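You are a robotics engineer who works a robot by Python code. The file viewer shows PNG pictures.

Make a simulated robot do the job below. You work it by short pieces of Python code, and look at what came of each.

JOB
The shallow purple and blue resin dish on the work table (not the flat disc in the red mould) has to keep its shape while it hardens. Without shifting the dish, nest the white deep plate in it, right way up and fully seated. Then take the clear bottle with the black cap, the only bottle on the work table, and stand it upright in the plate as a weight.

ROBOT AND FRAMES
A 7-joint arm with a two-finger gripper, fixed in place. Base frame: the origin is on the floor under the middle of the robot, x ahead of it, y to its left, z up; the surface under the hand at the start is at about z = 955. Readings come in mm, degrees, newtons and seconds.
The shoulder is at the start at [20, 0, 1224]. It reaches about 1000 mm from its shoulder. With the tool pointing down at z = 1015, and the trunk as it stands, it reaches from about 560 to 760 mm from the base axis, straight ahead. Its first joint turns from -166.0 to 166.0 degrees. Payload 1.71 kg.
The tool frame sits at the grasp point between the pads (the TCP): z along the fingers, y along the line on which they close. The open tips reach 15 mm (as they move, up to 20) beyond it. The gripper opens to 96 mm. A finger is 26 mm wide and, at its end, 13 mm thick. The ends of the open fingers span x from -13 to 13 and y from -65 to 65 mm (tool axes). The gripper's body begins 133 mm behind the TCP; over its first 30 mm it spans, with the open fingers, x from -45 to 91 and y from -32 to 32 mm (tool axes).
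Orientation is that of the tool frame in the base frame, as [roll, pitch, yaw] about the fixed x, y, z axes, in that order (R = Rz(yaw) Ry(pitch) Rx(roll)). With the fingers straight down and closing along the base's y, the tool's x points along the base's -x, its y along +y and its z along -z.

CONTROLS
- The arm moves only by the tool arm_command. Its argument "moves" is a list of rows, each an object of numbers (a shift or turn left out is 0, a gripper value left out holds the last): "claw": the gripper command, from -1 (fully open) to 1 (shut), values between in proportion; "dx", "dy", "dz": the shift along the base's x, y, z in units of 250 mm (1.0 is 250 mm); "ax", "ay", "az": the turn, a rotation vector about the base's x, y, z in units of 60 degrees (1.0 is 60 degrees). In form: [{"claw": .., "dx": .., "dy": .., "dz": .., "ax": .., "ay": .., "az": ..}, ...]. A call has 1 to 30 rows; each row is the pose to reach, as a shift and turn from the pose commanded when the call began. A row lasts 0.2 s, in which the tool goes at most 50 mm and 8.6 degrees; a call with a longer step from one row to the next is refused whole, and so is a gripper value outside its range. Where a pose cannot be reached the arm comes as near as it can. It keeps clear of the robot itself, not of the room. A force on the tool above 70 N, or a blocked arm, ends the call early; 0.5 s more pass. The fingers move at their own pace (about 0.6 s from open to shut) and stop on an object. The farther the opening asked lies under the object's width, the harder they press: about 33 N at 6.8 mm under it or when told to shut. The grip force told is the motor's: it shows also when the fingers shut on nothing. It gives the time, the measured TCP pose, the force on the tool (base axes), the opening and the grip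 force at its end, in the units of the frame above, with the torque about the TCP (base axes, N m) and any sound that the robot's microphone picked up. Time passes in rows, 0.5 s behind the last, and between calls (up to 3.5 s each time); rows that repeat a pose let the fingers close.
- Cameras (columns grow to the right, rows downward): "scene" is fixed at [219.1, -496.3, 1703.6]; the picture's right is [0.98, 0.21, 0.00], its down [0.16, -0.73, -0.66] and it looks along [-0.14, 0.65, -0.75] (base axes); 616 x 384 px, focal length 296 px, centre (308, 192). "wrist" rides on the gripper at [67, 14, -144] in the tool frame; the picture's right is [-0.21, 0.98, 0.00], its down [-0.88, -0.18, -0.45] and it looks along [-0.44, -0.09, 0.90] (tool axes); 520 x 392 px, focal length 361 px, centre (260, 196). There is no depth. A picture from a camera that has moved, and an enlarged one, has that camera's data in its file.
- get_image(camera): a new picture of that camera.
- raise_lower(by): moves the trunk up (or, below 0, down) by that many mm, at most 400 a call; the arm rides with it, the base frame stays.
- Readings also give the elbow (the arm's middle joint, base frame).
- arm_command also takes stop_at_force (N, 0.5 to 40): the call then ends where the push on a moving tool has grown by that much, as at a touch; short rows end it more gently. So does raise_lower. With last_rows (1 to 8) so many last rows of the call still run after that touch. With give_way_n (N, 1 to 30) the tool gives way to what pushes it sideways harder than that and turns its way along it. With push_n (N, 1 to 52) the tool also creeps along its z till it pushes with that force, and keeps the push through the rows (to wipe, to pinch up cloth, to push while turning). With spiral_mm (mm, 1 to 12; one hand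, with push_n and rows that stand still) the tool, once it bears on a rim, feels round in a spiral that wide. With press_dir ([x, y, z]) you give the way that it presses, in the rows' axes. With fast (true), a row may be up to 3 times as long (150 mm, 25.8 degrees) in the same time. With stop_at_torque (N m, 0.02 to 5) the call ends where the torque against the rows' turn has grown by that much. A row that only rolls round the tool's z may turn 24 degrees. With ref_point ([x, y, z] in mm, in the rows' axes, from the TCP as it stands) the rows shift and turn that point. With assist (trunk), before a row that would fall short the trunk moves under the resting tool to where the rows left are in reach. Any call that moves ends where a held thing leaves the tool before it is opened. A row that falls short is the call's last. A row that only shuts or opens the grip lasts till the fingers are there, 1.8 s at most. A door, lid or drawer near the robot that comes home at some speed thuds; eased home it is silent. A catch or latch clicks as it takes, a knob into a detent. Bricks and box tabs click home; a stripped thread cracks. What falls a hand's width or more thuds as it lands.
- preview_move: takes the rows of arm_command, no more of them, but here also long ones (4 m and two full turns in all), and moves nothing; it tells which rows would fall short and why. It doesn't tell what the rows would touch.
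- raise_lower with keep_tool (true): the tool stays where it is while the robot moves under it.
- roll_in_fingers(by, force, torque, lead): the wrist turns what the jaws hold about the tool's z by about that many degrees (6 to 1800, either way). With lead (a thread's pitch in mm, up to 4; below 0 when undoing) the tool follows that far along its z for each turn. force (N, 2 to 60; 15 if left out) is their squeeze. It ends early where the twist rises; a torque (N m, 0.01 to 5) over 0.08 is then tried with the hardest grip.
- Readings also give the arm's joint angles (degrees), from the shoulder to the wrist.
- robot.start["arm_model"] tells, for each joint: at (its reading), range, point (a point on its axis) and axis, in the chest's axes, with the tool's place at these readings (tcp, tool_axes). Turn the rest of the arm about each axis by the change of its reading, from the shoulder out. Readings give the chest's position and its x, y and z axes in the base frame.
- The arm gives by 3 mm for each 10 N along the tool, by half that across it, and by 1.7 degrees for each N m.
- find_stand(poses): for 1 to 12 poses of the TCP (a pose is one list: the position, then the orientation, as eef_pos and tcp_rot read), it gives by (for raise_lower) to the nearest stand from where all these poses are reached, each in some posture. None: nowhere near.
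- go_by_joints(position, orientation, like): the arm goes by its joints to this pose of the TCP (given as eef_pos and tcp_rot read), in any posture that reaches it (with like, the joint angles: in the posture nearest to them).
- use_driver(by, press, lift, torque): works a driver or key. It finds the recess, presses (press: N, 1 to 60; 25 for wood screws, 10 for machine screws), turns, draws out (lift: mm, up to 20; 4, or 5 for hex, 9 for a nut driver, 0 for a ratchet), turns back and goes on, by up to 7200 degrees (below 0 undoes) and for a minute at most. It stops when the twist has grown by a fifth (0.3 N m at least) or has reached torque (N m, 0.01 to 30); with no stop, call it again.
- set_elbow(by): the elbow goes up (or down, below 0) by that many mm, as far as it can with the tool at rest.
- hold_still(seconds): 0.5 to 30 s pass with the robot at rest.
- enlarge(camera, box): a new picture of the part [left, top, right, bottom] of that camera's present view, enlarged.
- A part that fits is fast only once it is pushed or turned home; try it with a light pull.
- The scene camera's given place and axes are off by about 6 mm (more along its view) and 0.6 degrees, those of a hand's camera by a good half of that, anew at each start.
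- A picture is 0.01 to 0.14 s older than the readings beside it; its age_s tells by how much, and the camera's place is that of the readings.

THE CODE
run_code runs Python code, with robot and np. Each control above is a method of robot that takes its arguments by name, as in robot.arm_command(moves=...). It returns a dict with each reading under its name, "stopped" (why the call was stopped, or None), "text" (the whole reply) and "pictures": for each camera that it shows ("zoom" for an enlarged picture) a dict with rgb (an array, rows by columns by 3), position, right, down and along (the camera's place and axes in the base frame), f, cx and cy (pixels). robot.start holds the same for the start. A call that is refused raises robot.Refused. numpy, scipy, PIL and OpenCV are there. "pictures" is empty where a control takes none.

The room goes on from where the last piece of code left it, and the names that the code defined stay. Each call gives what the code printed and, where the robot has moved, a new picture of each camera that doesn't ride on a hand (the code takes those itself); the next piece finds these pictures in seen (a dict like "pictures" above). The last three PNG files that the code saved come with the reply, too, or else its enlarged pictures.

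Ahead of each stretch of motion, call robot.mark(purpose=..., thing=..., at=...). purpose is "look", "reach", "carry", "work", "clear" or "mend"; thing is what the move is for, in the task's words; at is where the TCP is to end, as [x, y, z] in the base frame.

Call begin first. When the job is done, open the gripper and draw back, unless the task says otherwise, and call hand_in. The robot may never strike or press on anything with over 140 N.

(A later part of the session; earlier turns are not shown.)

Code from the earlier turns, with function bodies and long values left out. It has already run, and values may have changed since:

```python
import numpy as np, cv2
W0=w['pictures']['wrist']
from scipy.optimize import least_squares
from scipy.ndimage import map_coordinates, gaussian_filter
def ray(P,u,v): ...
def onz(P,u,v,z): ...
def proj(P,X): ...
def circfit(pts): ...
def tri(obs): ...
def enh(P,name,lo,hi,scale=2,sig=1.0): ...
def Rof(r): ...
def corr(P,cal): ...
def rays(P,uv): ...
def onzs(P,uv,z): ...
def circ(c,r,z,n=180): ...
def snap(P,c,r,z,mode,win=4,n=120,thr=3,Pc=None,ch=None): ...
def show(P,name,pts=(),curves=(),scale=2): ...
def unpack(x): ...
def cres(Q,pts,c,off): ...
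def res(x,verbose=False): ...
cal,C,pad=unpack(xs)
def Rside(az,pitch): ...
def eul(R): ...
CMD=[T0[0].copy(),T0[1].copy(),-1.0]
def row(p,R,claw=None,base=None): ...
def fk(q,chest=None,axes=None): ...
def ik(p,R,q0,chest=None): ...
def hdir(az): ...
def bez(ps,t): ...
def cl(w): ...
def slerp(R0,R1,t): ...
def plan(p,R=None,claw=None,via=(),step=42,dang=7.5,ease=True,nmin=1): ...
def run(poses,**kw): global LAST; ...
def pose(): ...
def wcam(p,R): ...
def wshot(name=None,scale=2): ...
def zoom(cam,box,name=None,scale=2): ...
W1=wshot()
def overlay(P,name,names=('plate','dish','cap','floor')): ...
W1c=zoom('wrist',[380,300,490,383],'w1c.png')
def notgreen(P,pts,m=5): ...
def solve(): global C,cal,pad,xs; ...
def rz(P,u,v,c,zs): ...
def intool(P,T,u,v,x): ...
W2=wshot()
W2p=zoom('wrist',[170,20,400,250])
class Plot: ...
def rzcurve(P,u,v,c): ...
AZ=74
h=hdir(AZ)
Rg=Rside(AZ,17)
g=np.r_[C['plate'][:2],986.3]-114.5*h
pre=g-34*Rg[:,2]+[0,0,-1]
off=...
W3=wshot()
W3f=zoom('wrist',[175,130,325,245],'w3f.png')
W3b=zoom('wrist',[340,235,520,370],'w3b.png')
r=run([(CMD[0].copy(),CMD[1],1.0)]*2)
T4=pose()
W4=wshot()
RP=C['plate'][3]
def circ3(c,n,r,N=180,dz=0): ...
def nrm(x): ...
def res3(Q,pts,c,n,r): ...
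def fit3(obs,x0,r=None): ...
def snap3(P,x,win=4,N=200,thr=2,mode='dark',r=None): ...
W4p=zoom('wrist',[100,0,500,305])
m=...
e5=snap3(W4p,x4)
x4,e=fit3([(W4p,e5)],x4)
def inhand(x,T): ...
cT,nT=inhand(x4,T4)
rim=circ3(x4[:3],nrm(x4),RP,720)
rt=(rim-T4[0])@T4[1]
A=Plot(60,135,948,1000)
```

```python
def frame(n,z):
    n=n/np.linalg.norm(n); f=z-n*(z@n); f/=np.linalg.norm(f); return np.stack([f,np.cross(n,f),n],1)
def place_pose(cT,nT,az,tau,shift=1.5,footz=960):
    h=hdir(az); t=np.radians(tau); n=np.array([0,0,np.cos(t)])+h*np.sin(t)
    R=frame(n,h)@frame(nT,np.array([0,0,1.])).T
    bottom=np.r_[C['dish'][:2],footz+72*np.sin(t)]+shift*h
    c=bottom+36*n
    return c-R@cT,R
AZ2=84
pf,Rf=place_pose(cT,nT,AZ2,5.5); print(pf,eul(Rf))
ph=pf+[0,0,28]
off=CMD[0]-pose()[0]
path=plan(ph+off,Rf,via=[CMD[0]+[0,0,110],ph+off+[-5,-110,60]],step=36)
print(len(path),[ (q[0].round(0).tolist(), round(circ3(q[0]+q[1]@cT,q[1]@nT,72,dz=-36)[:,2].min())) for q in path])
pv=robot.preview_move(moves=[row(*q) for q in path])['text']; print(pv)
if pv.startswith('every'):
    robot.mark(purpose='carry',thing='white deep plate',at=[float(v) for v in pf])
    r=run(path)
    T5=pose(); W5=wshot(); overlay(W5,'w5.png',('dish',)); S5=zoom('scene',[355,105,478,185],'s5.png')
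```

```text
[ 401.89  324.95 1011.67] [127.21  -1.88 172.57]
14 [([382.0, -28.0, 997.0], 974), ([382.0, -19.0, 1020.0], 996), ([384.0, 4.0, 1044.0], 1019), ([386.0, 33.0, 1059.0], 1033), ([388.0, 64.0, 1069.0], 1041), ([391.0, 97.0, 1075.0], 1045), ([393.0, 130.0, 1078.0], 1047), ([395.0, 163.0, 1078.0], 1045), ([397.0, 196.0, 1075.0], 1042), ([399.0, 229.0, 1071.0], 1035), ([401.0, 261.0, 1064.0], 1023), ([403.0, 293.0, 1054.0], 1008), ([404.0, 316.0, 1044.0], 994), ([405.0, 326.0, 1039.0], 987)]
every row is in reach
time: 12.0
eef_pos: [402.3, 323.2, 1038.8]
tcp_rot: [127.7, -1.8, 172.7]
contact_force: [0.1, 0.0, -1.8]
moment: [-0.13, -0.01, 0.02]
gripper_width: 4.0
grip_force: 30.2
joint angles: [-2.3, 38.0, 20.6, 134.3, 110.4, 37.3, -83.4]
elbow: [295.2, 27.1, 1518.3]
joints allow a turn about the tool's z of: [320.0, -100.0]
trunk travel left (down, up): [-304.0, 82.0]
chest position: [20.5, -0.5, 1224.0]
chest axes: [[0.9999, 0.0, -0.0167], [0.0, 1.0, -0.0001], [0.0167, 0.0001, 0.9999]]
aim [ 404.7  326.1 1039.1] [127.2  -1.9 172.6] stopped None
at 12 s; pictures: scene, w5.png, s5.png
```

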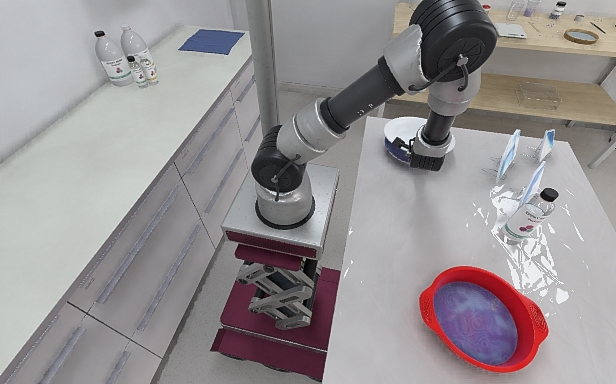

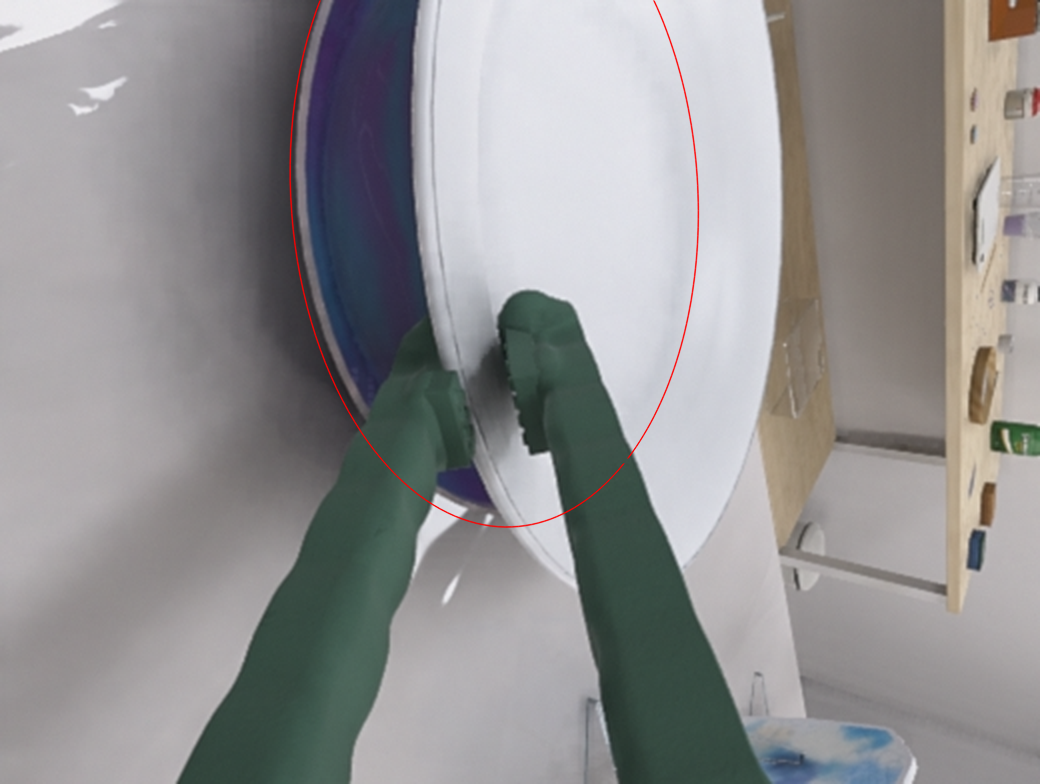

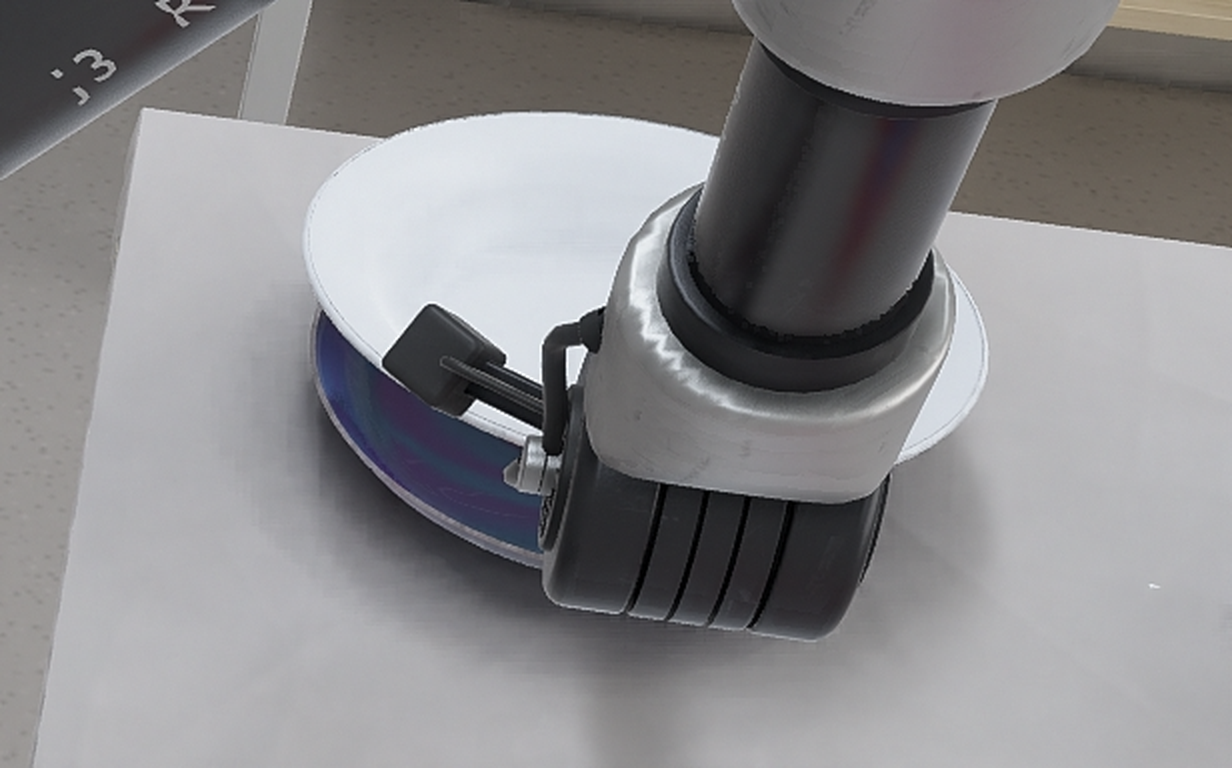

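```python
W5p=zoom('wrist',[100,0,500,305])
n5=T5[1]@nT; x5=np.r_[T5[0]+T5[1]@cT,n5[:2]/n5[2]]
e6=snap3(W5p,x5,3); x5w,e=fit3([(W5p,e6)],x5); print('plate wrist',x5w,np.degrees(x5w[3:]),e,inhand(x5w,T5))
m=np.array([(560,112),(450,121),(370,150),(320,195),(307,245),(318,295),(355,348),(490,427),(670,124),(975,302),(986,350),(972,405),(925,446)])/2
x5s,e=fit3([(S5,m)],x5); e7=snap3(S5,x5s,2.4); e7=np.array([p for p in e7 if not(370<p[0]*2<475 and p[1]*2>300) and not(520<p[0]*2<905 and p[1]*2>300) and not (710<p[0]*2<962 and p[1]*2<300)])
x5s,e=fit3([(S5,e7)],x5s); print('plate scene',x5s,np.degrees(x5s[3:]),e)
def fitpos(obs,x0,r):
    f=lambda c:np.concatenate([res3(corr(P,cal),p,c,nrm(x0),r) for P,p in obs])/.3
    s=least_squares(f,x0[:3],loss='soft_l1'); return np.r_[s.x,x0[3:]],np.std(s.fun)*.3,np.sqrt(np.diag(np.linalg.inv(s.jac.T@s.jac)))
RD=C['dish'][3]-1
m=np.array([(328,5),(308,80),(301,170),(310,270),(335,365),(362,417),(450,497),(485,510)])/2
xd,e,s=fitpos([(W5,m)],np.r_[C['dish'][:3],0,0],RD); print(xd,e,s)
W5b=dict(W5p); W5b['rgb']=cv2.GaussianBlur(W5p['rgb'],(0,0),2.0)
def rimmid(P,x,r,win=8,N=240):
    Pc=corr(P,cal); g=gaussian_filter(P['rgb'].astype(float)[...,0],0.6)
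    a=proj(Pc,circ3(x[:3],nrm(x),r,N)); tg=np.roll(a,-1,0)-np.roll(a,1,0); nn=np.c_[tg[:,1],-tg[:,0]]; nn/=np.linalg.norm(nn,axis=1)[:,None]
    s=np.arange(-win,win+.01,.2); out=[]; H,W_=g.shape
    for p,m in zip(a,nn):
        q=p+np.outer(s,m)
        if q[:,0].min()<1 or q[:,1].min()<1 or q[:,0].max()>W_-1 or q[:,1].max()>H-1: continue
        e=np.gradient(map_coordinates(g,[q[:,1]-.5,q[:,0]-.5],order=3,prefilter=False),s); i,j=np.argmax(e),np.argmin(e)
        if i<j and e[i]>5 and e[j]<-5: out.append((q[i]+q[j])/2)
    return notgreen(P,np.array(out))
e8=rimmid(W5p,xd,RD); e8=e8[e8[:,0]<190]
xd,e,s=fitpos([(W5p,e8)],xd,RD); print('dish wrist',xd,e,s, fit3([(W5p,e8)],xd,RD))
show(W5p,'a.png',[e6,e8],[proj(corr(W5p,cal),circ3(xd[:3],nrm(xd),RD))])
Q=corr(S5,cal); show(S5,'b.png',[e7],[proj(Q,circ3(x5w[:3],nrm(x5w),RP)),proj(Q,circ(C['dish'],RD,C['dish'][2]))])
```

```text
plate wrist [ 414.37  436.81 1029.39    0.02    0.09] [0.87 5.41] 0.17884361264201057 (array([ 2.16, 62.35, 96.17]), array([ 0.03,  0.85, -0.53]))
plate scene [ 414.2   422.   1035.9     0.01    0.08] [0.63 4.49] 0.512222405574269
[415.34 439.03 976.05   0.     0.  ] 0.40445512906026393 [1.08 0.89 2.21]
dish wrist [411.97 434.53 985.25   0.     0.  ] 0.3020472945465475 [0.41 0.78 1.31] (array([412.52, 434.34, 988.82,  -0.02,  -0.03]), np.float64(0.3024184519352588))
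at 12 s; pictures: a.png, b.png
```

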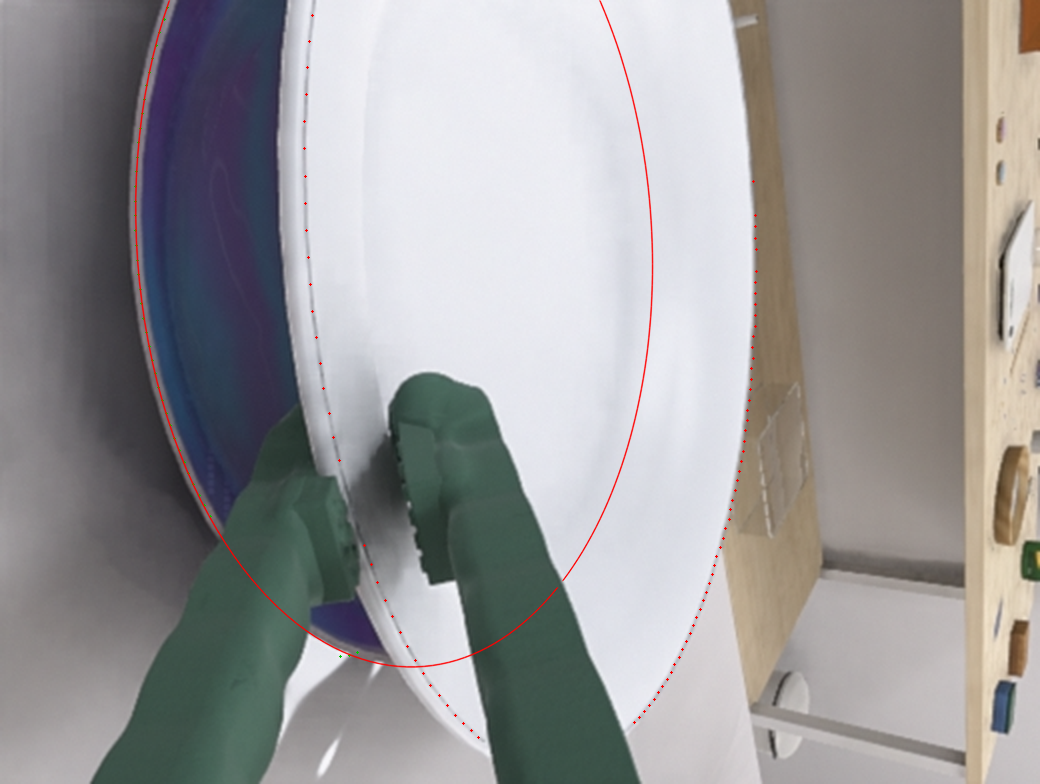

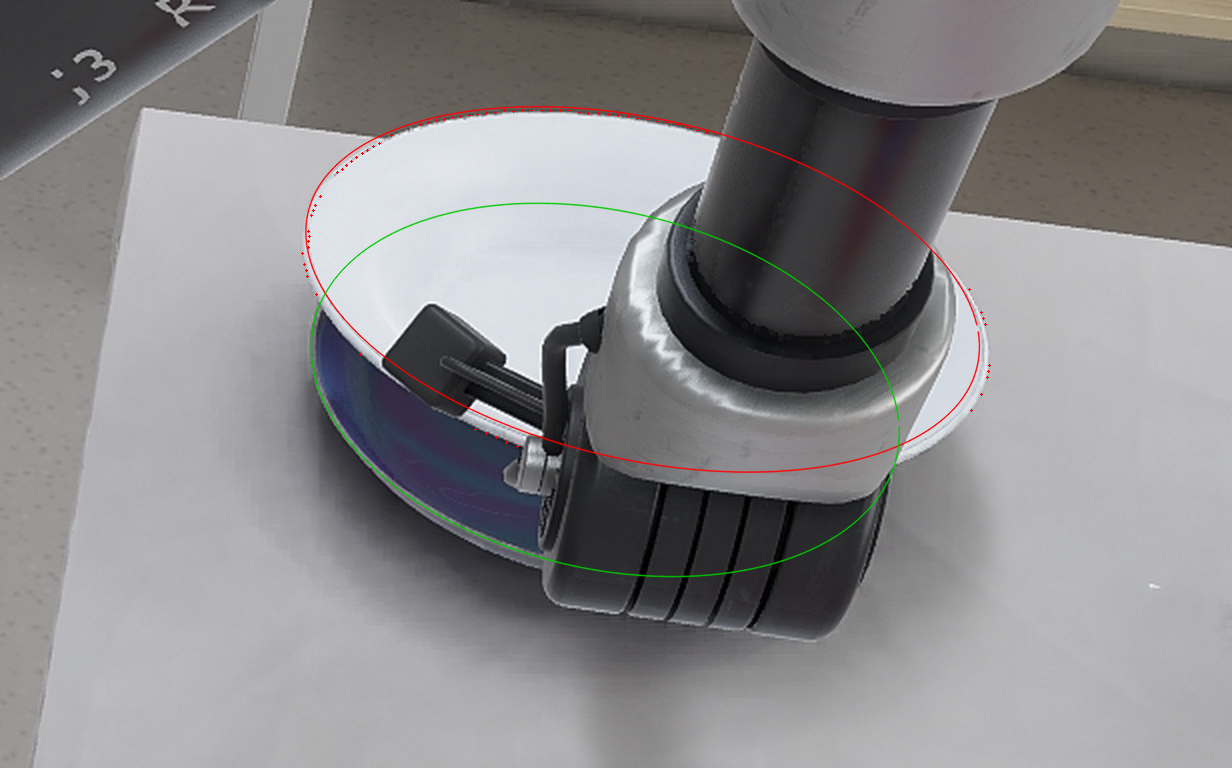

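```python
W5q=zoom('wrist',[190,215,280,283],'w5q.png')
e8c=e8[e8[:,1]<280]
extra=np.array([(322,634),(350,648),(378,657)])/2
pts=np.r_[e8c,extra,extra]
Qw=corr(W5p,cal)
for z in [978,980,982.7,985]:
    s=least_squares(lambda c:res3(Qw,pts,np.r_[c,z],np.array([0,0,1.]),RD)/.3,C['dish'][:2],loss='soft_l1'); print(z,s.x,np.std(s.fun)*.3)
print(fitpos([(W5p,pts)],xd,RD), fit3([(W5p,pts)],xd,RD))
# scene: outer silhouette of the plate (r 124.3, 2 mm under the top)
Qs=corr(S5,cal); m=np.array([(560,111),(450,120),(370,147),(318,192),(304,245),(314,295),(352,351),(490,431),(670,122),(977,300),(989,350),(975,407),(927,450)])/2
for z in [1025,1027.4,1030]:
    s=least_squares(lambda c:res3(Qs,m,np.r_[c[:2],z],nrm(x5w),122.3)-c[2],np.r_[x5w[:2],2]); print('scene',z,s.x,np.std(s.fun))
```

```text
978 [413.96 438.83] 0.22189641127961818
980 [413.17 437.77] 0.09801033996493583
982.7 [412.04 436.38] 0.15364862232095244
985 [411.14 435.12] 0.30260655635785055
(array([412.85, 437.35, 980.8 ,   0.  ,   0.  ]), np.float64(0.07825928321102334), array([0.31, 0.36, 0.68])) (array([410.59, 435.4 , 990.01,   0.  ,  -0.06]), np.float64(0.05383383489336089))
scene 1025 [416.77 437.     2.51] 0.7283602875482594
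scene 1027.4 [416.06 433.78   2.17] 0.7314897341459268
scene 1030 [415.29 430.29   1.8 ] 0.7426510431510057
at 12 s; pictures: w5q.png
```

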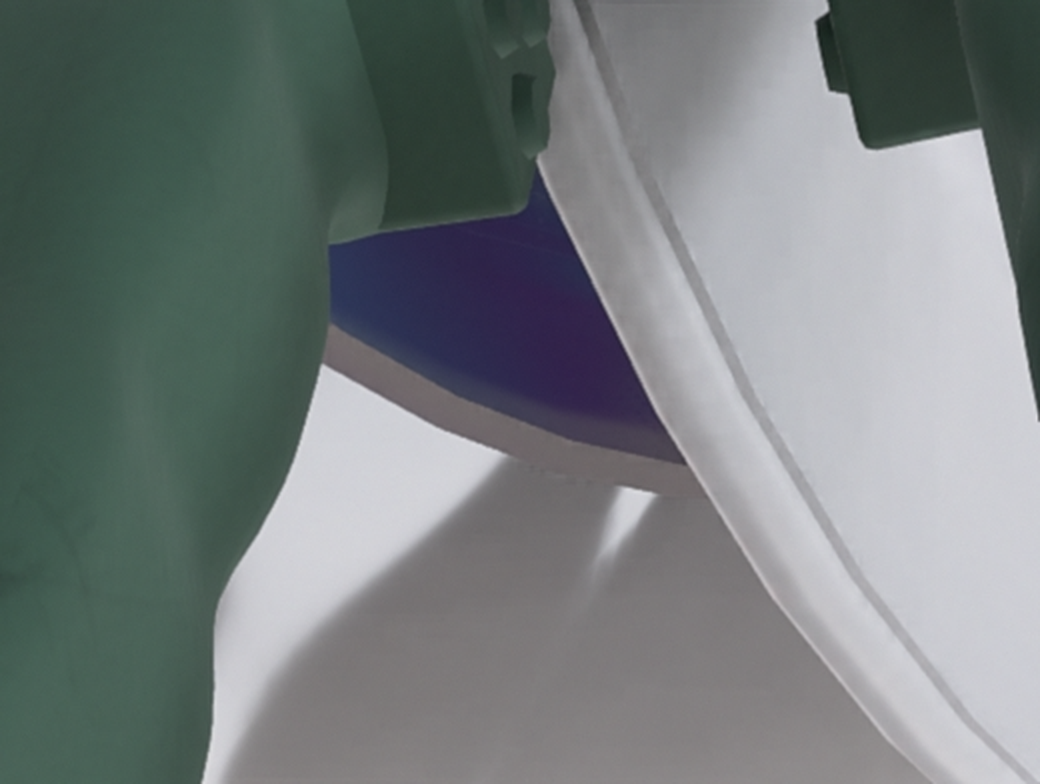

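```python
DW=np.array([412.0,436.4,982.7])
d=np.array([-1.8,3.8,-26.5])
robot.mark(purpose='carry',thing='white deep plate',at=[float(v) for v in T5[0]+d])
r=run(plan(CMD[0]+d,via=[CMD[0]+d*[1,1,.4]],step=6,ease=False),stop_at_force=2.5)
def measure(x0,name=None):
    T=pose(); P=zoom('wrist',[100,0,500,305])
    e=snap3(P,x0,4); x,s=fit3([(P,e)],x0); e=snap3(P,x,2.4); x,s=fit3([(P,e)],x)
    print('plate',x[:3],np.degrees(x[3:]),round(s,2),len(e),'in hand',inhand(x,T))
    if name: show(P,name,[e],[proj(corr(P,cal),circ3(DW,[0,0,1],RD))])
    return x,P
cT,nT=inhand(x5w,T5); T6=pose(); n6=T6[1]@nT
x6,W6p=measure(np.r_[T6[0]+T6[1]@cT,n6[:2]/n6[2]],'w6.png')
print('foot',circ3(x6[:3],nrm(x6),72,dz=-36)[:,2].min())
S6=zoom('scene',[355,105,478,185]); show(S6,'s6.png',[],[proj(corr(S6,cal),circ(C['dish'],RD,C['dish'][2]))])
```

```text
time: 14.1
eef_pos: [401.4, 329.3, 1011.8]
tcp_rot: [127.4, -2.0, 172.6]
contact_force: [0.8, -1.7, -1.5]
moment: [-0.13, 0.01, -0.03]
gripper_width: 4.0
grip_force: 30.7
joint angles: [-4.2, 42.2, 18.9, 133.8, 114.6, 39.0, -89.1]
elbow: [317.8, 32.5, 1497.8]
joints allow a turn about the tool's z of: [320.0, -90.0]
trunk travel left (down, up): [-304.0, 82.0]
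chest position: [20.5, -0.4, 1224.0]
chest axes: [[0.9999, 0.0, -0.0167], [0.0, 1.0, -0.0001], [0.0167, 0.0001, 0.9999]]
aim [ 402.9  329.9 1012.6] [127.2  -1.9 172.6] stopped None
plate [ 410.61  441.66 1004.59] [1.13 5.34] 0.2 108 in hand (array([ 5.08, 62.53, 93.95]), array([ 0.03,  0.85, -0.53]))
foot 961.9240222654785
at 14 s; pictures: scene, w6.png, s6.png
```

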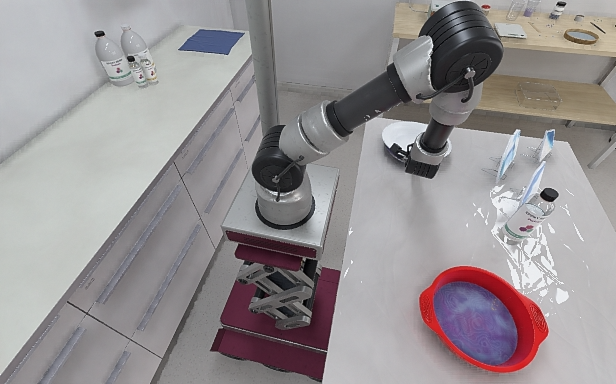

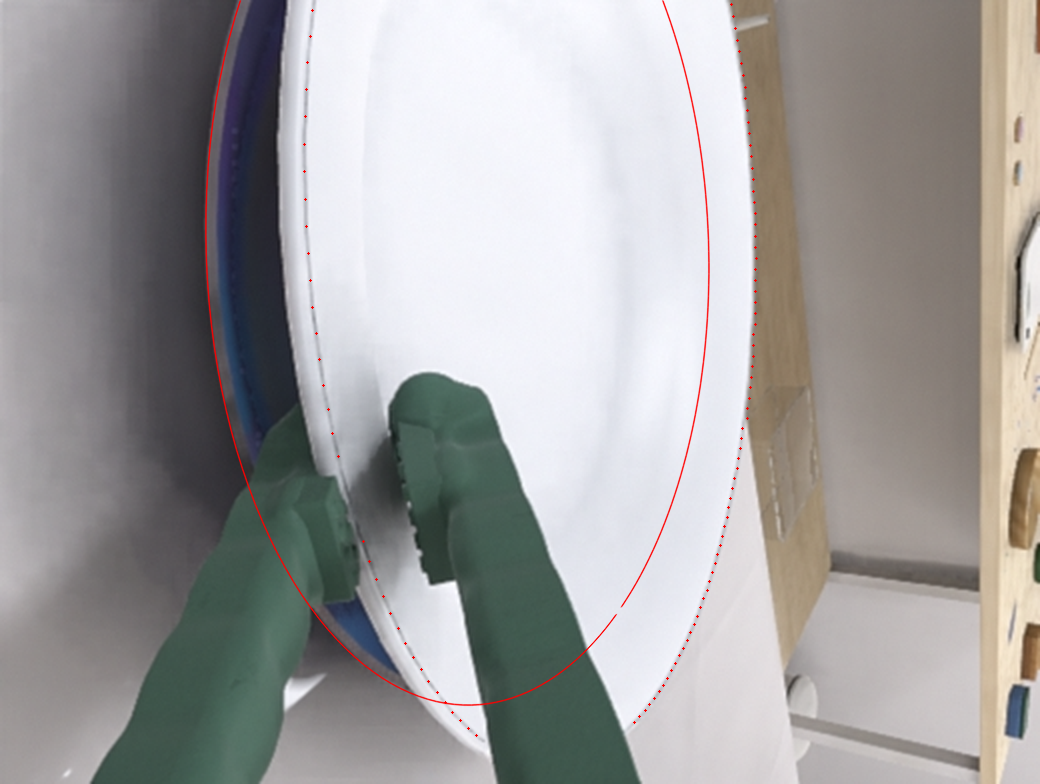

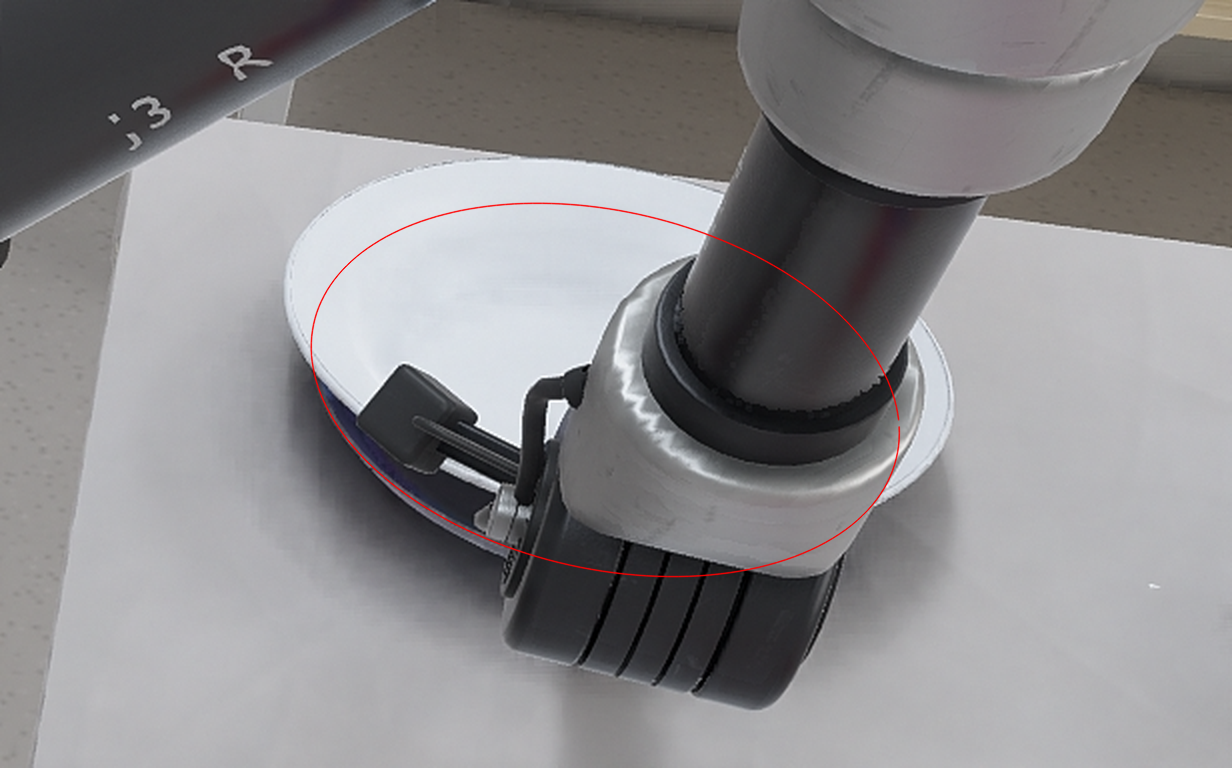

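```python
h=hdir(83)
robot.mark(purpose='clear',thing='white deep plate',at=[float(v) for v in T6[0]-45*h+[0,0,-12]])
r=run([(CMD[0].copy(),CMD[1],cl(14))])
T7=pose()
W7=zoom('wrist',[100,0,500,305],'w7.png')
x7,W7p=measure(x6)
S7=zoom('scene',[355,105,478,185]); show(S7,'s7.png',[],[proj(corr(S7,cal),circ(C['dish'],RD,C['dish'][2]))])
```

```text
time: 14.7
eef_pos: [400.1, 329.4, 1011.4]
tcp_rot: [127.4, -2.0, 172.5]
contact_force: [0.6, 0.5, -1.1]
mean force: [0.06, -0.15, -0.33]
moment: [0.02, -0.01, 0.01]
gripper_width: 14.0
grip_force: 0.0
joint angles: [-4.3, 42.2, 18.9, 133.7, 114.7, 38.8, -89.0]
elbow: [316.6, 34.2, 1499.7]
joints allow a turn about the tool's z of: [320.0, -90.0]
trunk travel left (down, up): [-304.0, 82.0]
chest position: [20.6, -0.6, 1224.0]
chest axes: [[0.9999, 0.0, -0.0168], [0.0, 1.0, 0.0], [0.0168, 0.0, 0.9999]]
aim [ 402.9  329.9 1012.6] [127.2  -1.9 172.6] stopped None
Traceback (most recent call last):
  File "code22", line 15, in fit3
    s=least_squares(f,x0,loss='soft_l1',x_scale=[1,1,1,.01,.01]); return s.x,np.std(s.fun)*.3
  File "code22", line 14, in <lambda>
    f=lambda x:np.concatenate([res3(corr(P,cal),p,x[:3],nrm(x),r) for P,p in obs])/.3
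                               ~~~~^^^^^^^^^^^^^^^^^^^^^^^^^^^^^^
  File "code22", line 9, in res3
    d=rays(Q,pts); X=Q['position']+d*(((c-Q['position'])@n)/(d@n))[:,None]
  File "code6", line 14, in rays
    return P['along']+np.outer((uv[:,0]-P['cx'])/P['f'],P['right'])+np.outer((uv[:,1]-P['cy'])/P['f'],P['down'])
                                ~~^^^^^
IndexError: index 0 is out of bounds for axis 1 with size 0
at 15 s; pictures: scene, w7.png
```

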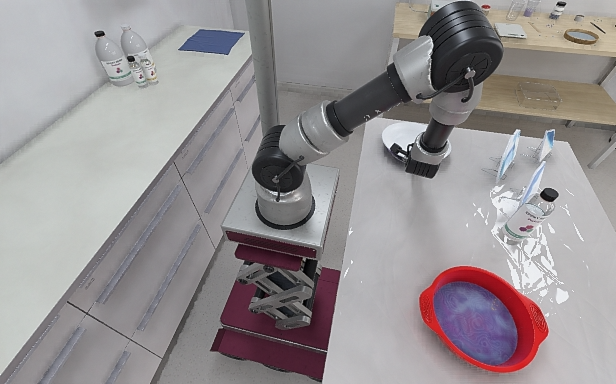

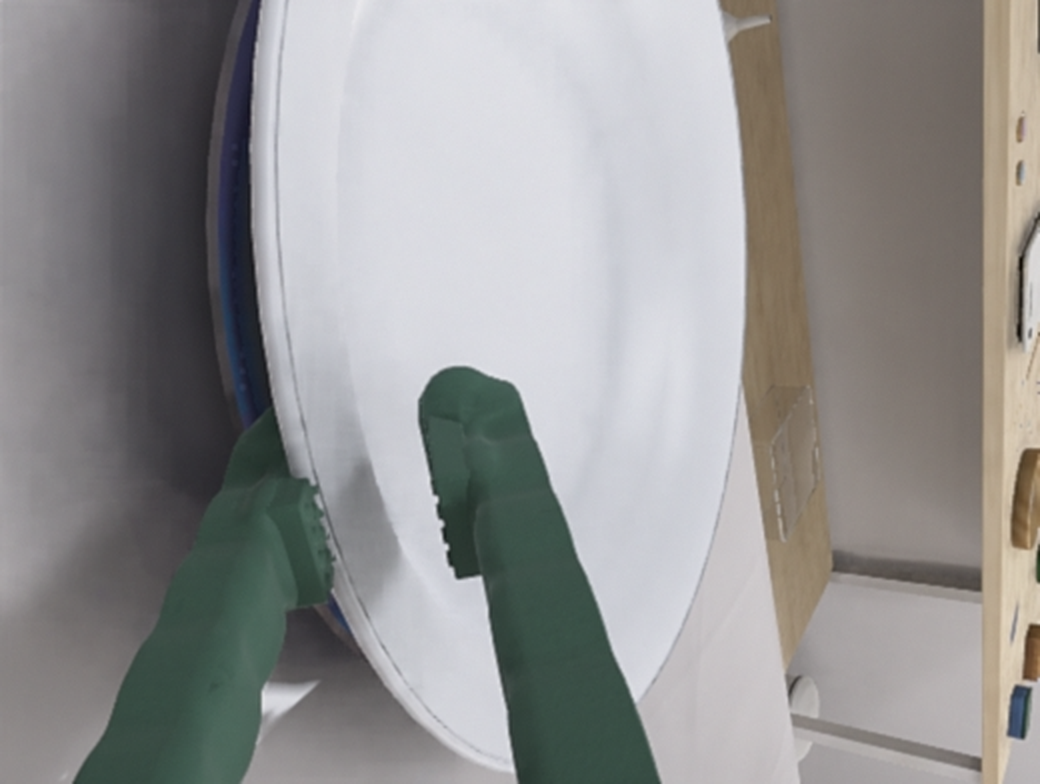

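```python
m=np.array([(285,10),(276,100),(275,200),(282,320),(300,430),(352,600),(410,695),(480,755),(640,700),(690,595),(725,470),(744,300),(742,170),(722,15)])/2
x7,e=fit3([(W7,m)],x6); print(x7,np.degrees(x7[3:]),e)
e=snap3(W7,x7,2.4); x7,s=fit3([(W7,e)],x7); print(x7,np.degrees(x7[3:]),s,len(e))
print('foot',circ3(x7[:3],nrm(x7),72,dz=-36)[:,2].min(),'bottom centre',x7[:3]-36*nrm(x7))
S7=zoom('scene',[355,105,478,185]); show(S7,'s7.png',[],[proj(corr(S7,cal),circ(C['dish'],RD,C['dish'][2]))])
m=np.array([(245,3),(222,100),(212,220),(218,330),(240,425),(335,632)])/2
Qw=corr(W7,cal); s=least_squares(lambda c:res3(Qw,m,np.r_[c,982.7],np.array([0,0,1.]),RD)/.3,C['dish'][:2],loss='soft_l1'); print('dish',s.x,np.std(s.fun)*.3)
```

```text
[410.92 439.78 999.82   0.03   0.09] [1.46 4.94] 0.2626952580347244
[ 410.57  440.23 1000.45    0.02    0.09] [1.19 4.92] 0.15978681220010857 63
foot 958.2570745405678 bottom centre [409.83 437.15 964.59]
dish [412.56 437.45] 0.2840721744658713
at 15 s; pictures: s7.png
```

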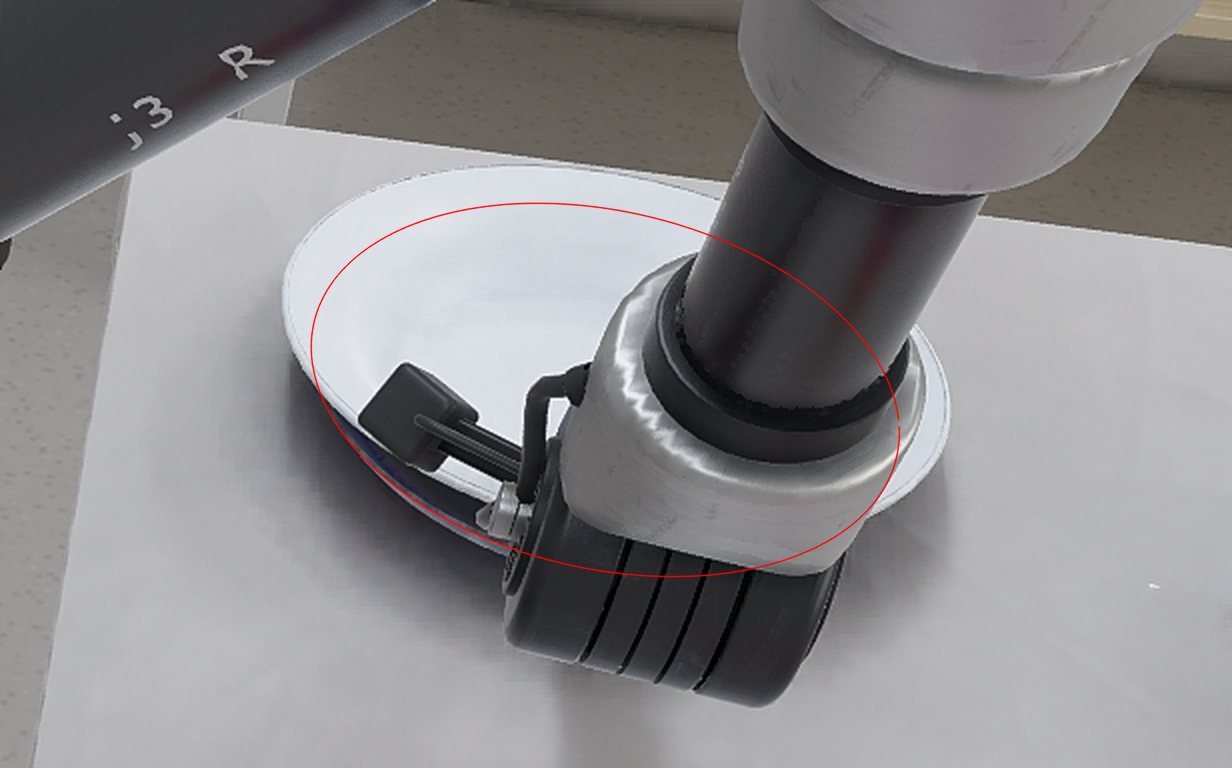

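```python
p0=CMD[0].copy()
rows=[(5,0,14),(10,0,14),(13,-2.5,14),(15,-5,18),(17,-6,22),(21,-6,26),(30,-5,30),(45,0,34)]
robot.mark(purpose='clear',thing='white deep plate',at=[float(v) for v in T7[0]-45*h])
r=run([(p0-a*h+[0,0,b],CMD[1],cl(w)) for a,b,w in rows])
T8=pose()
W8=zoom('wrist',[100,0,500,305],'w8.png')
S8=zoom('scene',[355,105,478,185]); show(S8,'s8.png',[],[proj(corr(S8,cal),circ(C['dish'],RD,C['dish'][2])),proj(corr(S8,cal),circ(C['dish'],RP,995))])
```

```text
time: 16.8
eef_pos: [393.4, 283.5, 1012.0]
tcp_rot: [127.4, -1.7, 172.4]
contact_force: [-0.3, 0.1, -0.2]
moment: [-0.01, -0.02, 0.03]
gripper_width: 33.9
grip_force: 0.1
joint angles: [0.5, 41.1, 16.6, 137.5, 109.8, 41.6, -90.4]
elbow: [312.4, 7.0, 1506.3]
joints allow a turn about the tool's z of: [320.0, -90.0]
trunk travel left (down, up): [-304.0, 82.0]
chest position: [20.5, -0.4, 1224.0]
chest axes: [[0.9999, 0.0, -0.0167], [0.0, 1.0, -0.0001], [0.0167, 0.0001, 0.9999]]
aim [ 397.4  285.2 1012.6] [127.2  -1.9 172.6] stopped None
at 17 s; pictures: scene, w8.png, s8.png
```

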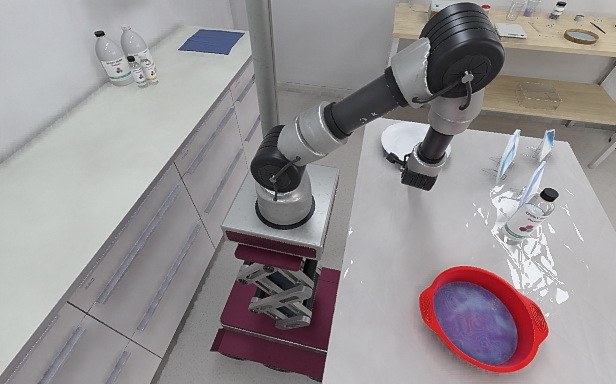

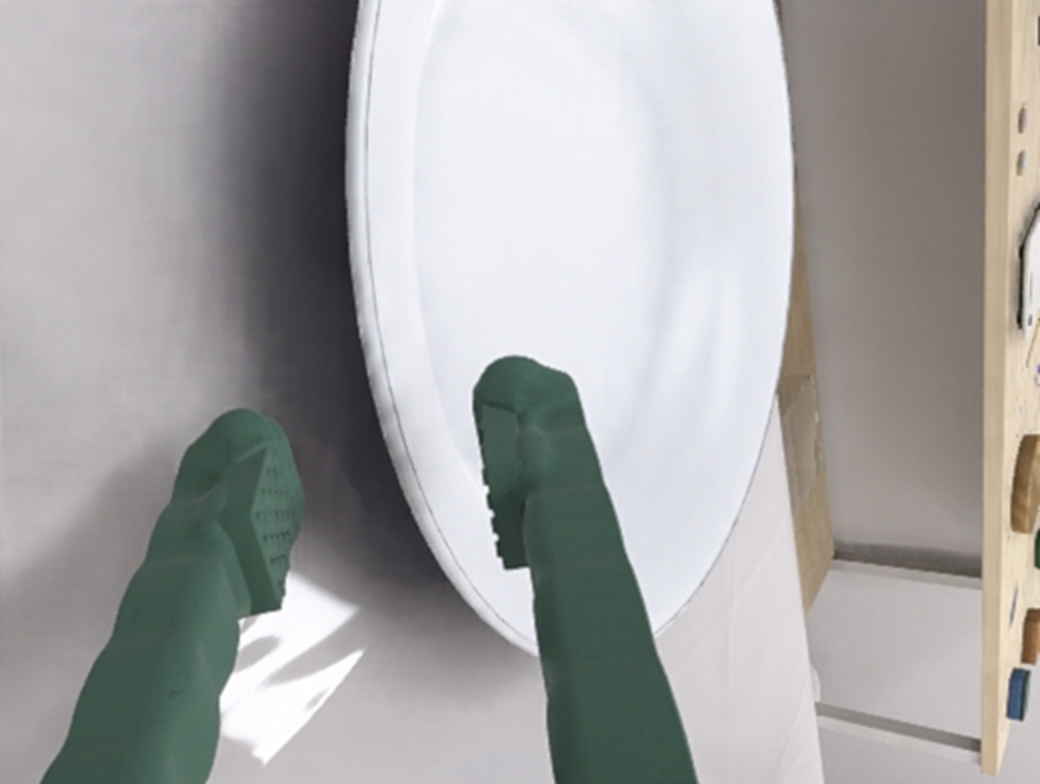

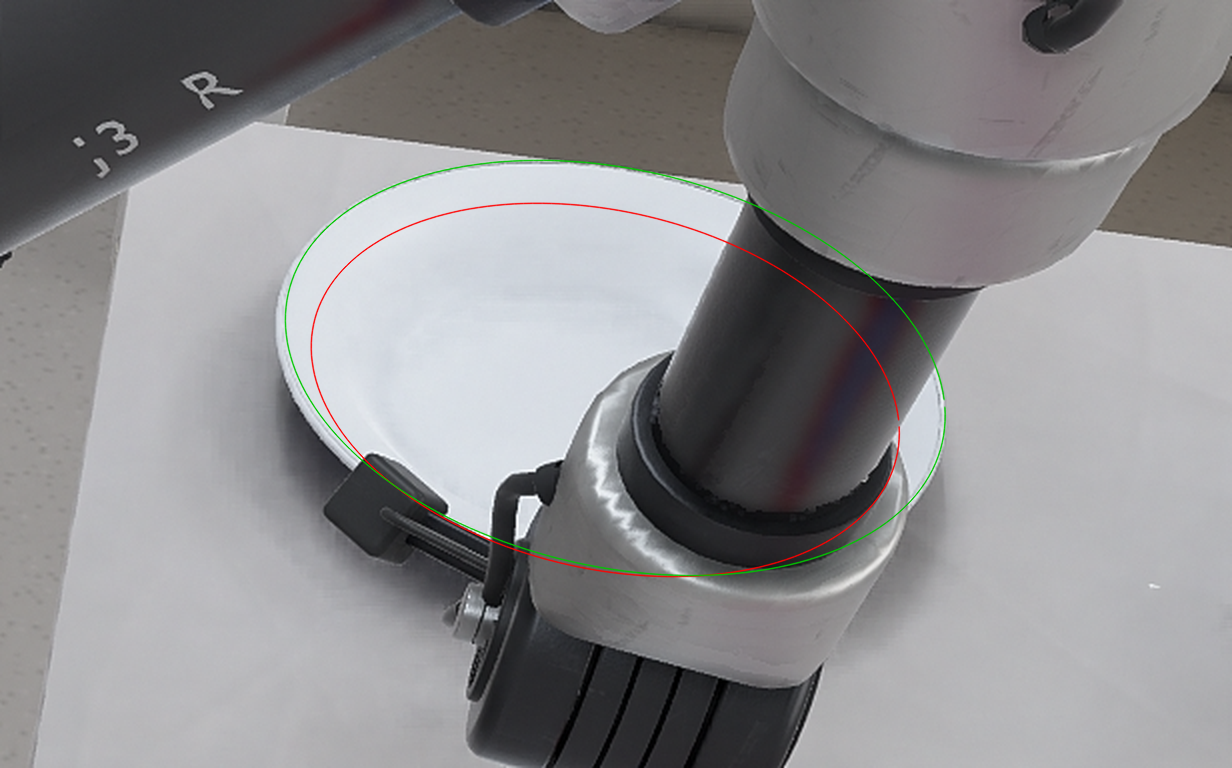

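```python
m=np.array([(380,10),(369,100),(366,200),(374,320),(400,440),(445,550),(490,612),(660,630),(720,555),(765,440),(792,280),(791,120),(776,10)])/2
x8,e=fit3([(W8,m)],np.r_[411,435,995,0,0]); e=snap3(W8,x8,2.4); x8,s=fit3([(W8,e)],x8); print(x8,np.degrees(x8[3:]),s,len(e))
cb=C['cap']
def sil(P,u,v,c):
    Q=corr(P,cal); d=ray(Q,u/2,v/2); t=((c[:2]-Q['position'][:2])@d[:2])/(d[:2]@d[:2]); X=Q['position']+t*d
    return round(float(np.linalg.norm(X[:2]-c[:2])),1),round(float(X[2]),1)
print([sil(W3b,u,v,cb) for u,v in [(60,219),(400,226),(720,235),(760,252),(800,287),(840,327),(865,320),(885,316),(985,320)]])
print([sil(W3b,u,v,cb) for u,v in [(160,522),(400,541),(750,567),(790,558),(830,515),(865,478),(880,490),(910,498),(1010,501)]])
print([sil(W1c,u,v,cb) for u,v in [(330,2),(450,62),(510,145),(548,268),(615,278),(780,355)]])
print([sil(W1c,u,v,cb) for u,v in [(130,510),(270,577),(370,555),(455,510),(500,565),(665,652)]])
Q0=corr(W0,cal);Q1=corr(W1,cal);Q2=corr(W2,cal);Q3=corr(W3,cal)
print('panel top',tri([(Q1,933/2,505/2),(Q2,948/2,455/2),(Q3,849/2,430/2)]))
print('panel near corner',tri([(Q0,499/2,440/2),(Q2,770/2,502/2),(Q3,700/2,502/2)]))
Sp=zoom('scene',[470,115,600,250],'sp.png')
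```

```text
[411.59 435.52 993.77   0.    -0.  ] [ 0.16 -0.25] 0.1789687289459989 106
[(29.0, 992.6), (29.7, 1059.6), (29.8, 1116.5), (26.9, 1123.1), (20.6, 1129.3), (13.6, 1135.3), (15.1, 1139.4), (15.9, 1142.7), (15.9, 1158.6)]
[(30.6, 1011.7), (30.6, 1056.6), (30.3, 1116.4), (28.2, 1123.1), (20.2, 1130.4), (13.3, 1136.7), (15.2, 1138.9), (16.3, 1143.5), (15.6, 1159.0)]
[(29.2, 1105.3), (28.5, 1119.0), (22.9, 1127.4), (12.8, 1134.9), (14.9, 1141.0), (14.9, 1157.1)]
[(30.6, 1106.4), (29.4, 1121.8), (22.3, 1129.6), (14.0, 1135.2), (16.8, 1141.0), (16.6, 1157.2)]
panel top (array([ 758.28,  299.2 , 1090.57]), [np.float64(0.38563655389885254), np.float64(1.3957213604554983), np.float64(1.0614323598179491)])
panel near corner (array([713.63, 188.31, 983.55]), [np.float64(3.344288437384668), np.float64(1.9769274693281151), np.float64(2.6023806900896895)])
at 17 s; pictures: sp.png
```

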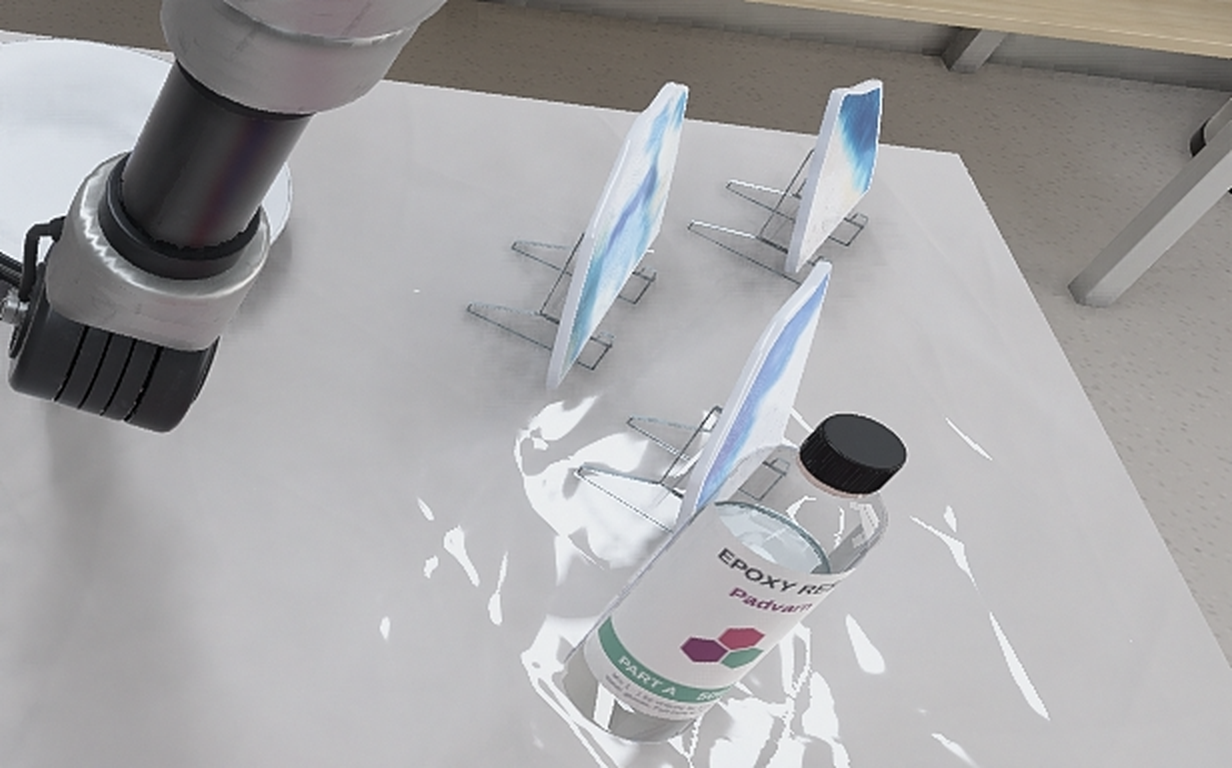

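```python
Rb=Rside(80,90); ap=hdir(-10)
gb=np.array([683.8,99.5,1092.])
preb=gb-70*ap+[0,0,28]
off=CMD[0]-pose()[0]; off=np.array([2.,1.5,0.3])
path=plan(preb+off,Rb,cl(90),via=[CMD[0]+[5,-60,50],preb+off-90*ap+[0,0,25]],step=40)
pv=robot.preview_move(moves=[row(*q) for q in path]+[row(gb,Rb),row(gb+[0,0,70],Rb),row([412,434,1165],Rb),row([412,434,1100],Rb),row([412,434,1240],Rb)])['text']; print(len(path),pv)
if pv.startswith('every'):
    robot.mark(purpose='reach',thing='clear bottle with the black cap',at=[float(v) for v in gb])
    r=run(path)
    T9=pose(); W9=wshot(); Q=corr(W9,cal)
    show(W9,'w9.png',[],[proj(Q,circ(cb,15.6,cb[2])),proj(Q,circ(cb,30,1116)),proj(Q,circ(cb,30,958))])
    S9=zoom('scene',[355,105,478,185]); show(S9,'s9.png',[],[proj(corr(S9,cal),circ(C['dish'],RP,994))])
```

```text
10 every row is in reach
time: 19.7
eef_pos: [615.9, 113.3, 1121.1]
tcp_rot: [179.7, 0.0, 170.0]
contact_force: [-0.5, -0.1, 0.1]
moment: [-0.01, -0.01, -0.03]
gripper_width: 89.9
grip_force: 0.1
joint angles: [-22.4, 37.8, -18.1, 83.5, 12.7, 59.6, 11.6]
elbow: [281.1, 95.3, 1520.4]
joints allow a turn about the tool's z of: [190.0, -230.0]
trunk travel left (down, up): [-304.0, 82.0]
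chest position: [20.5, -0.5, 1224.0]
chest axes: [[0.9999, 0.0, -0.0166], [0.0, 1.0, 0.0], [0.0166, 0.0, 0.9999]]
aim [ 616.9  113.2 1120.3] [180.   0. 170.] stopped None
at 20 s; pictures: scene, w9.png, s9.png
```

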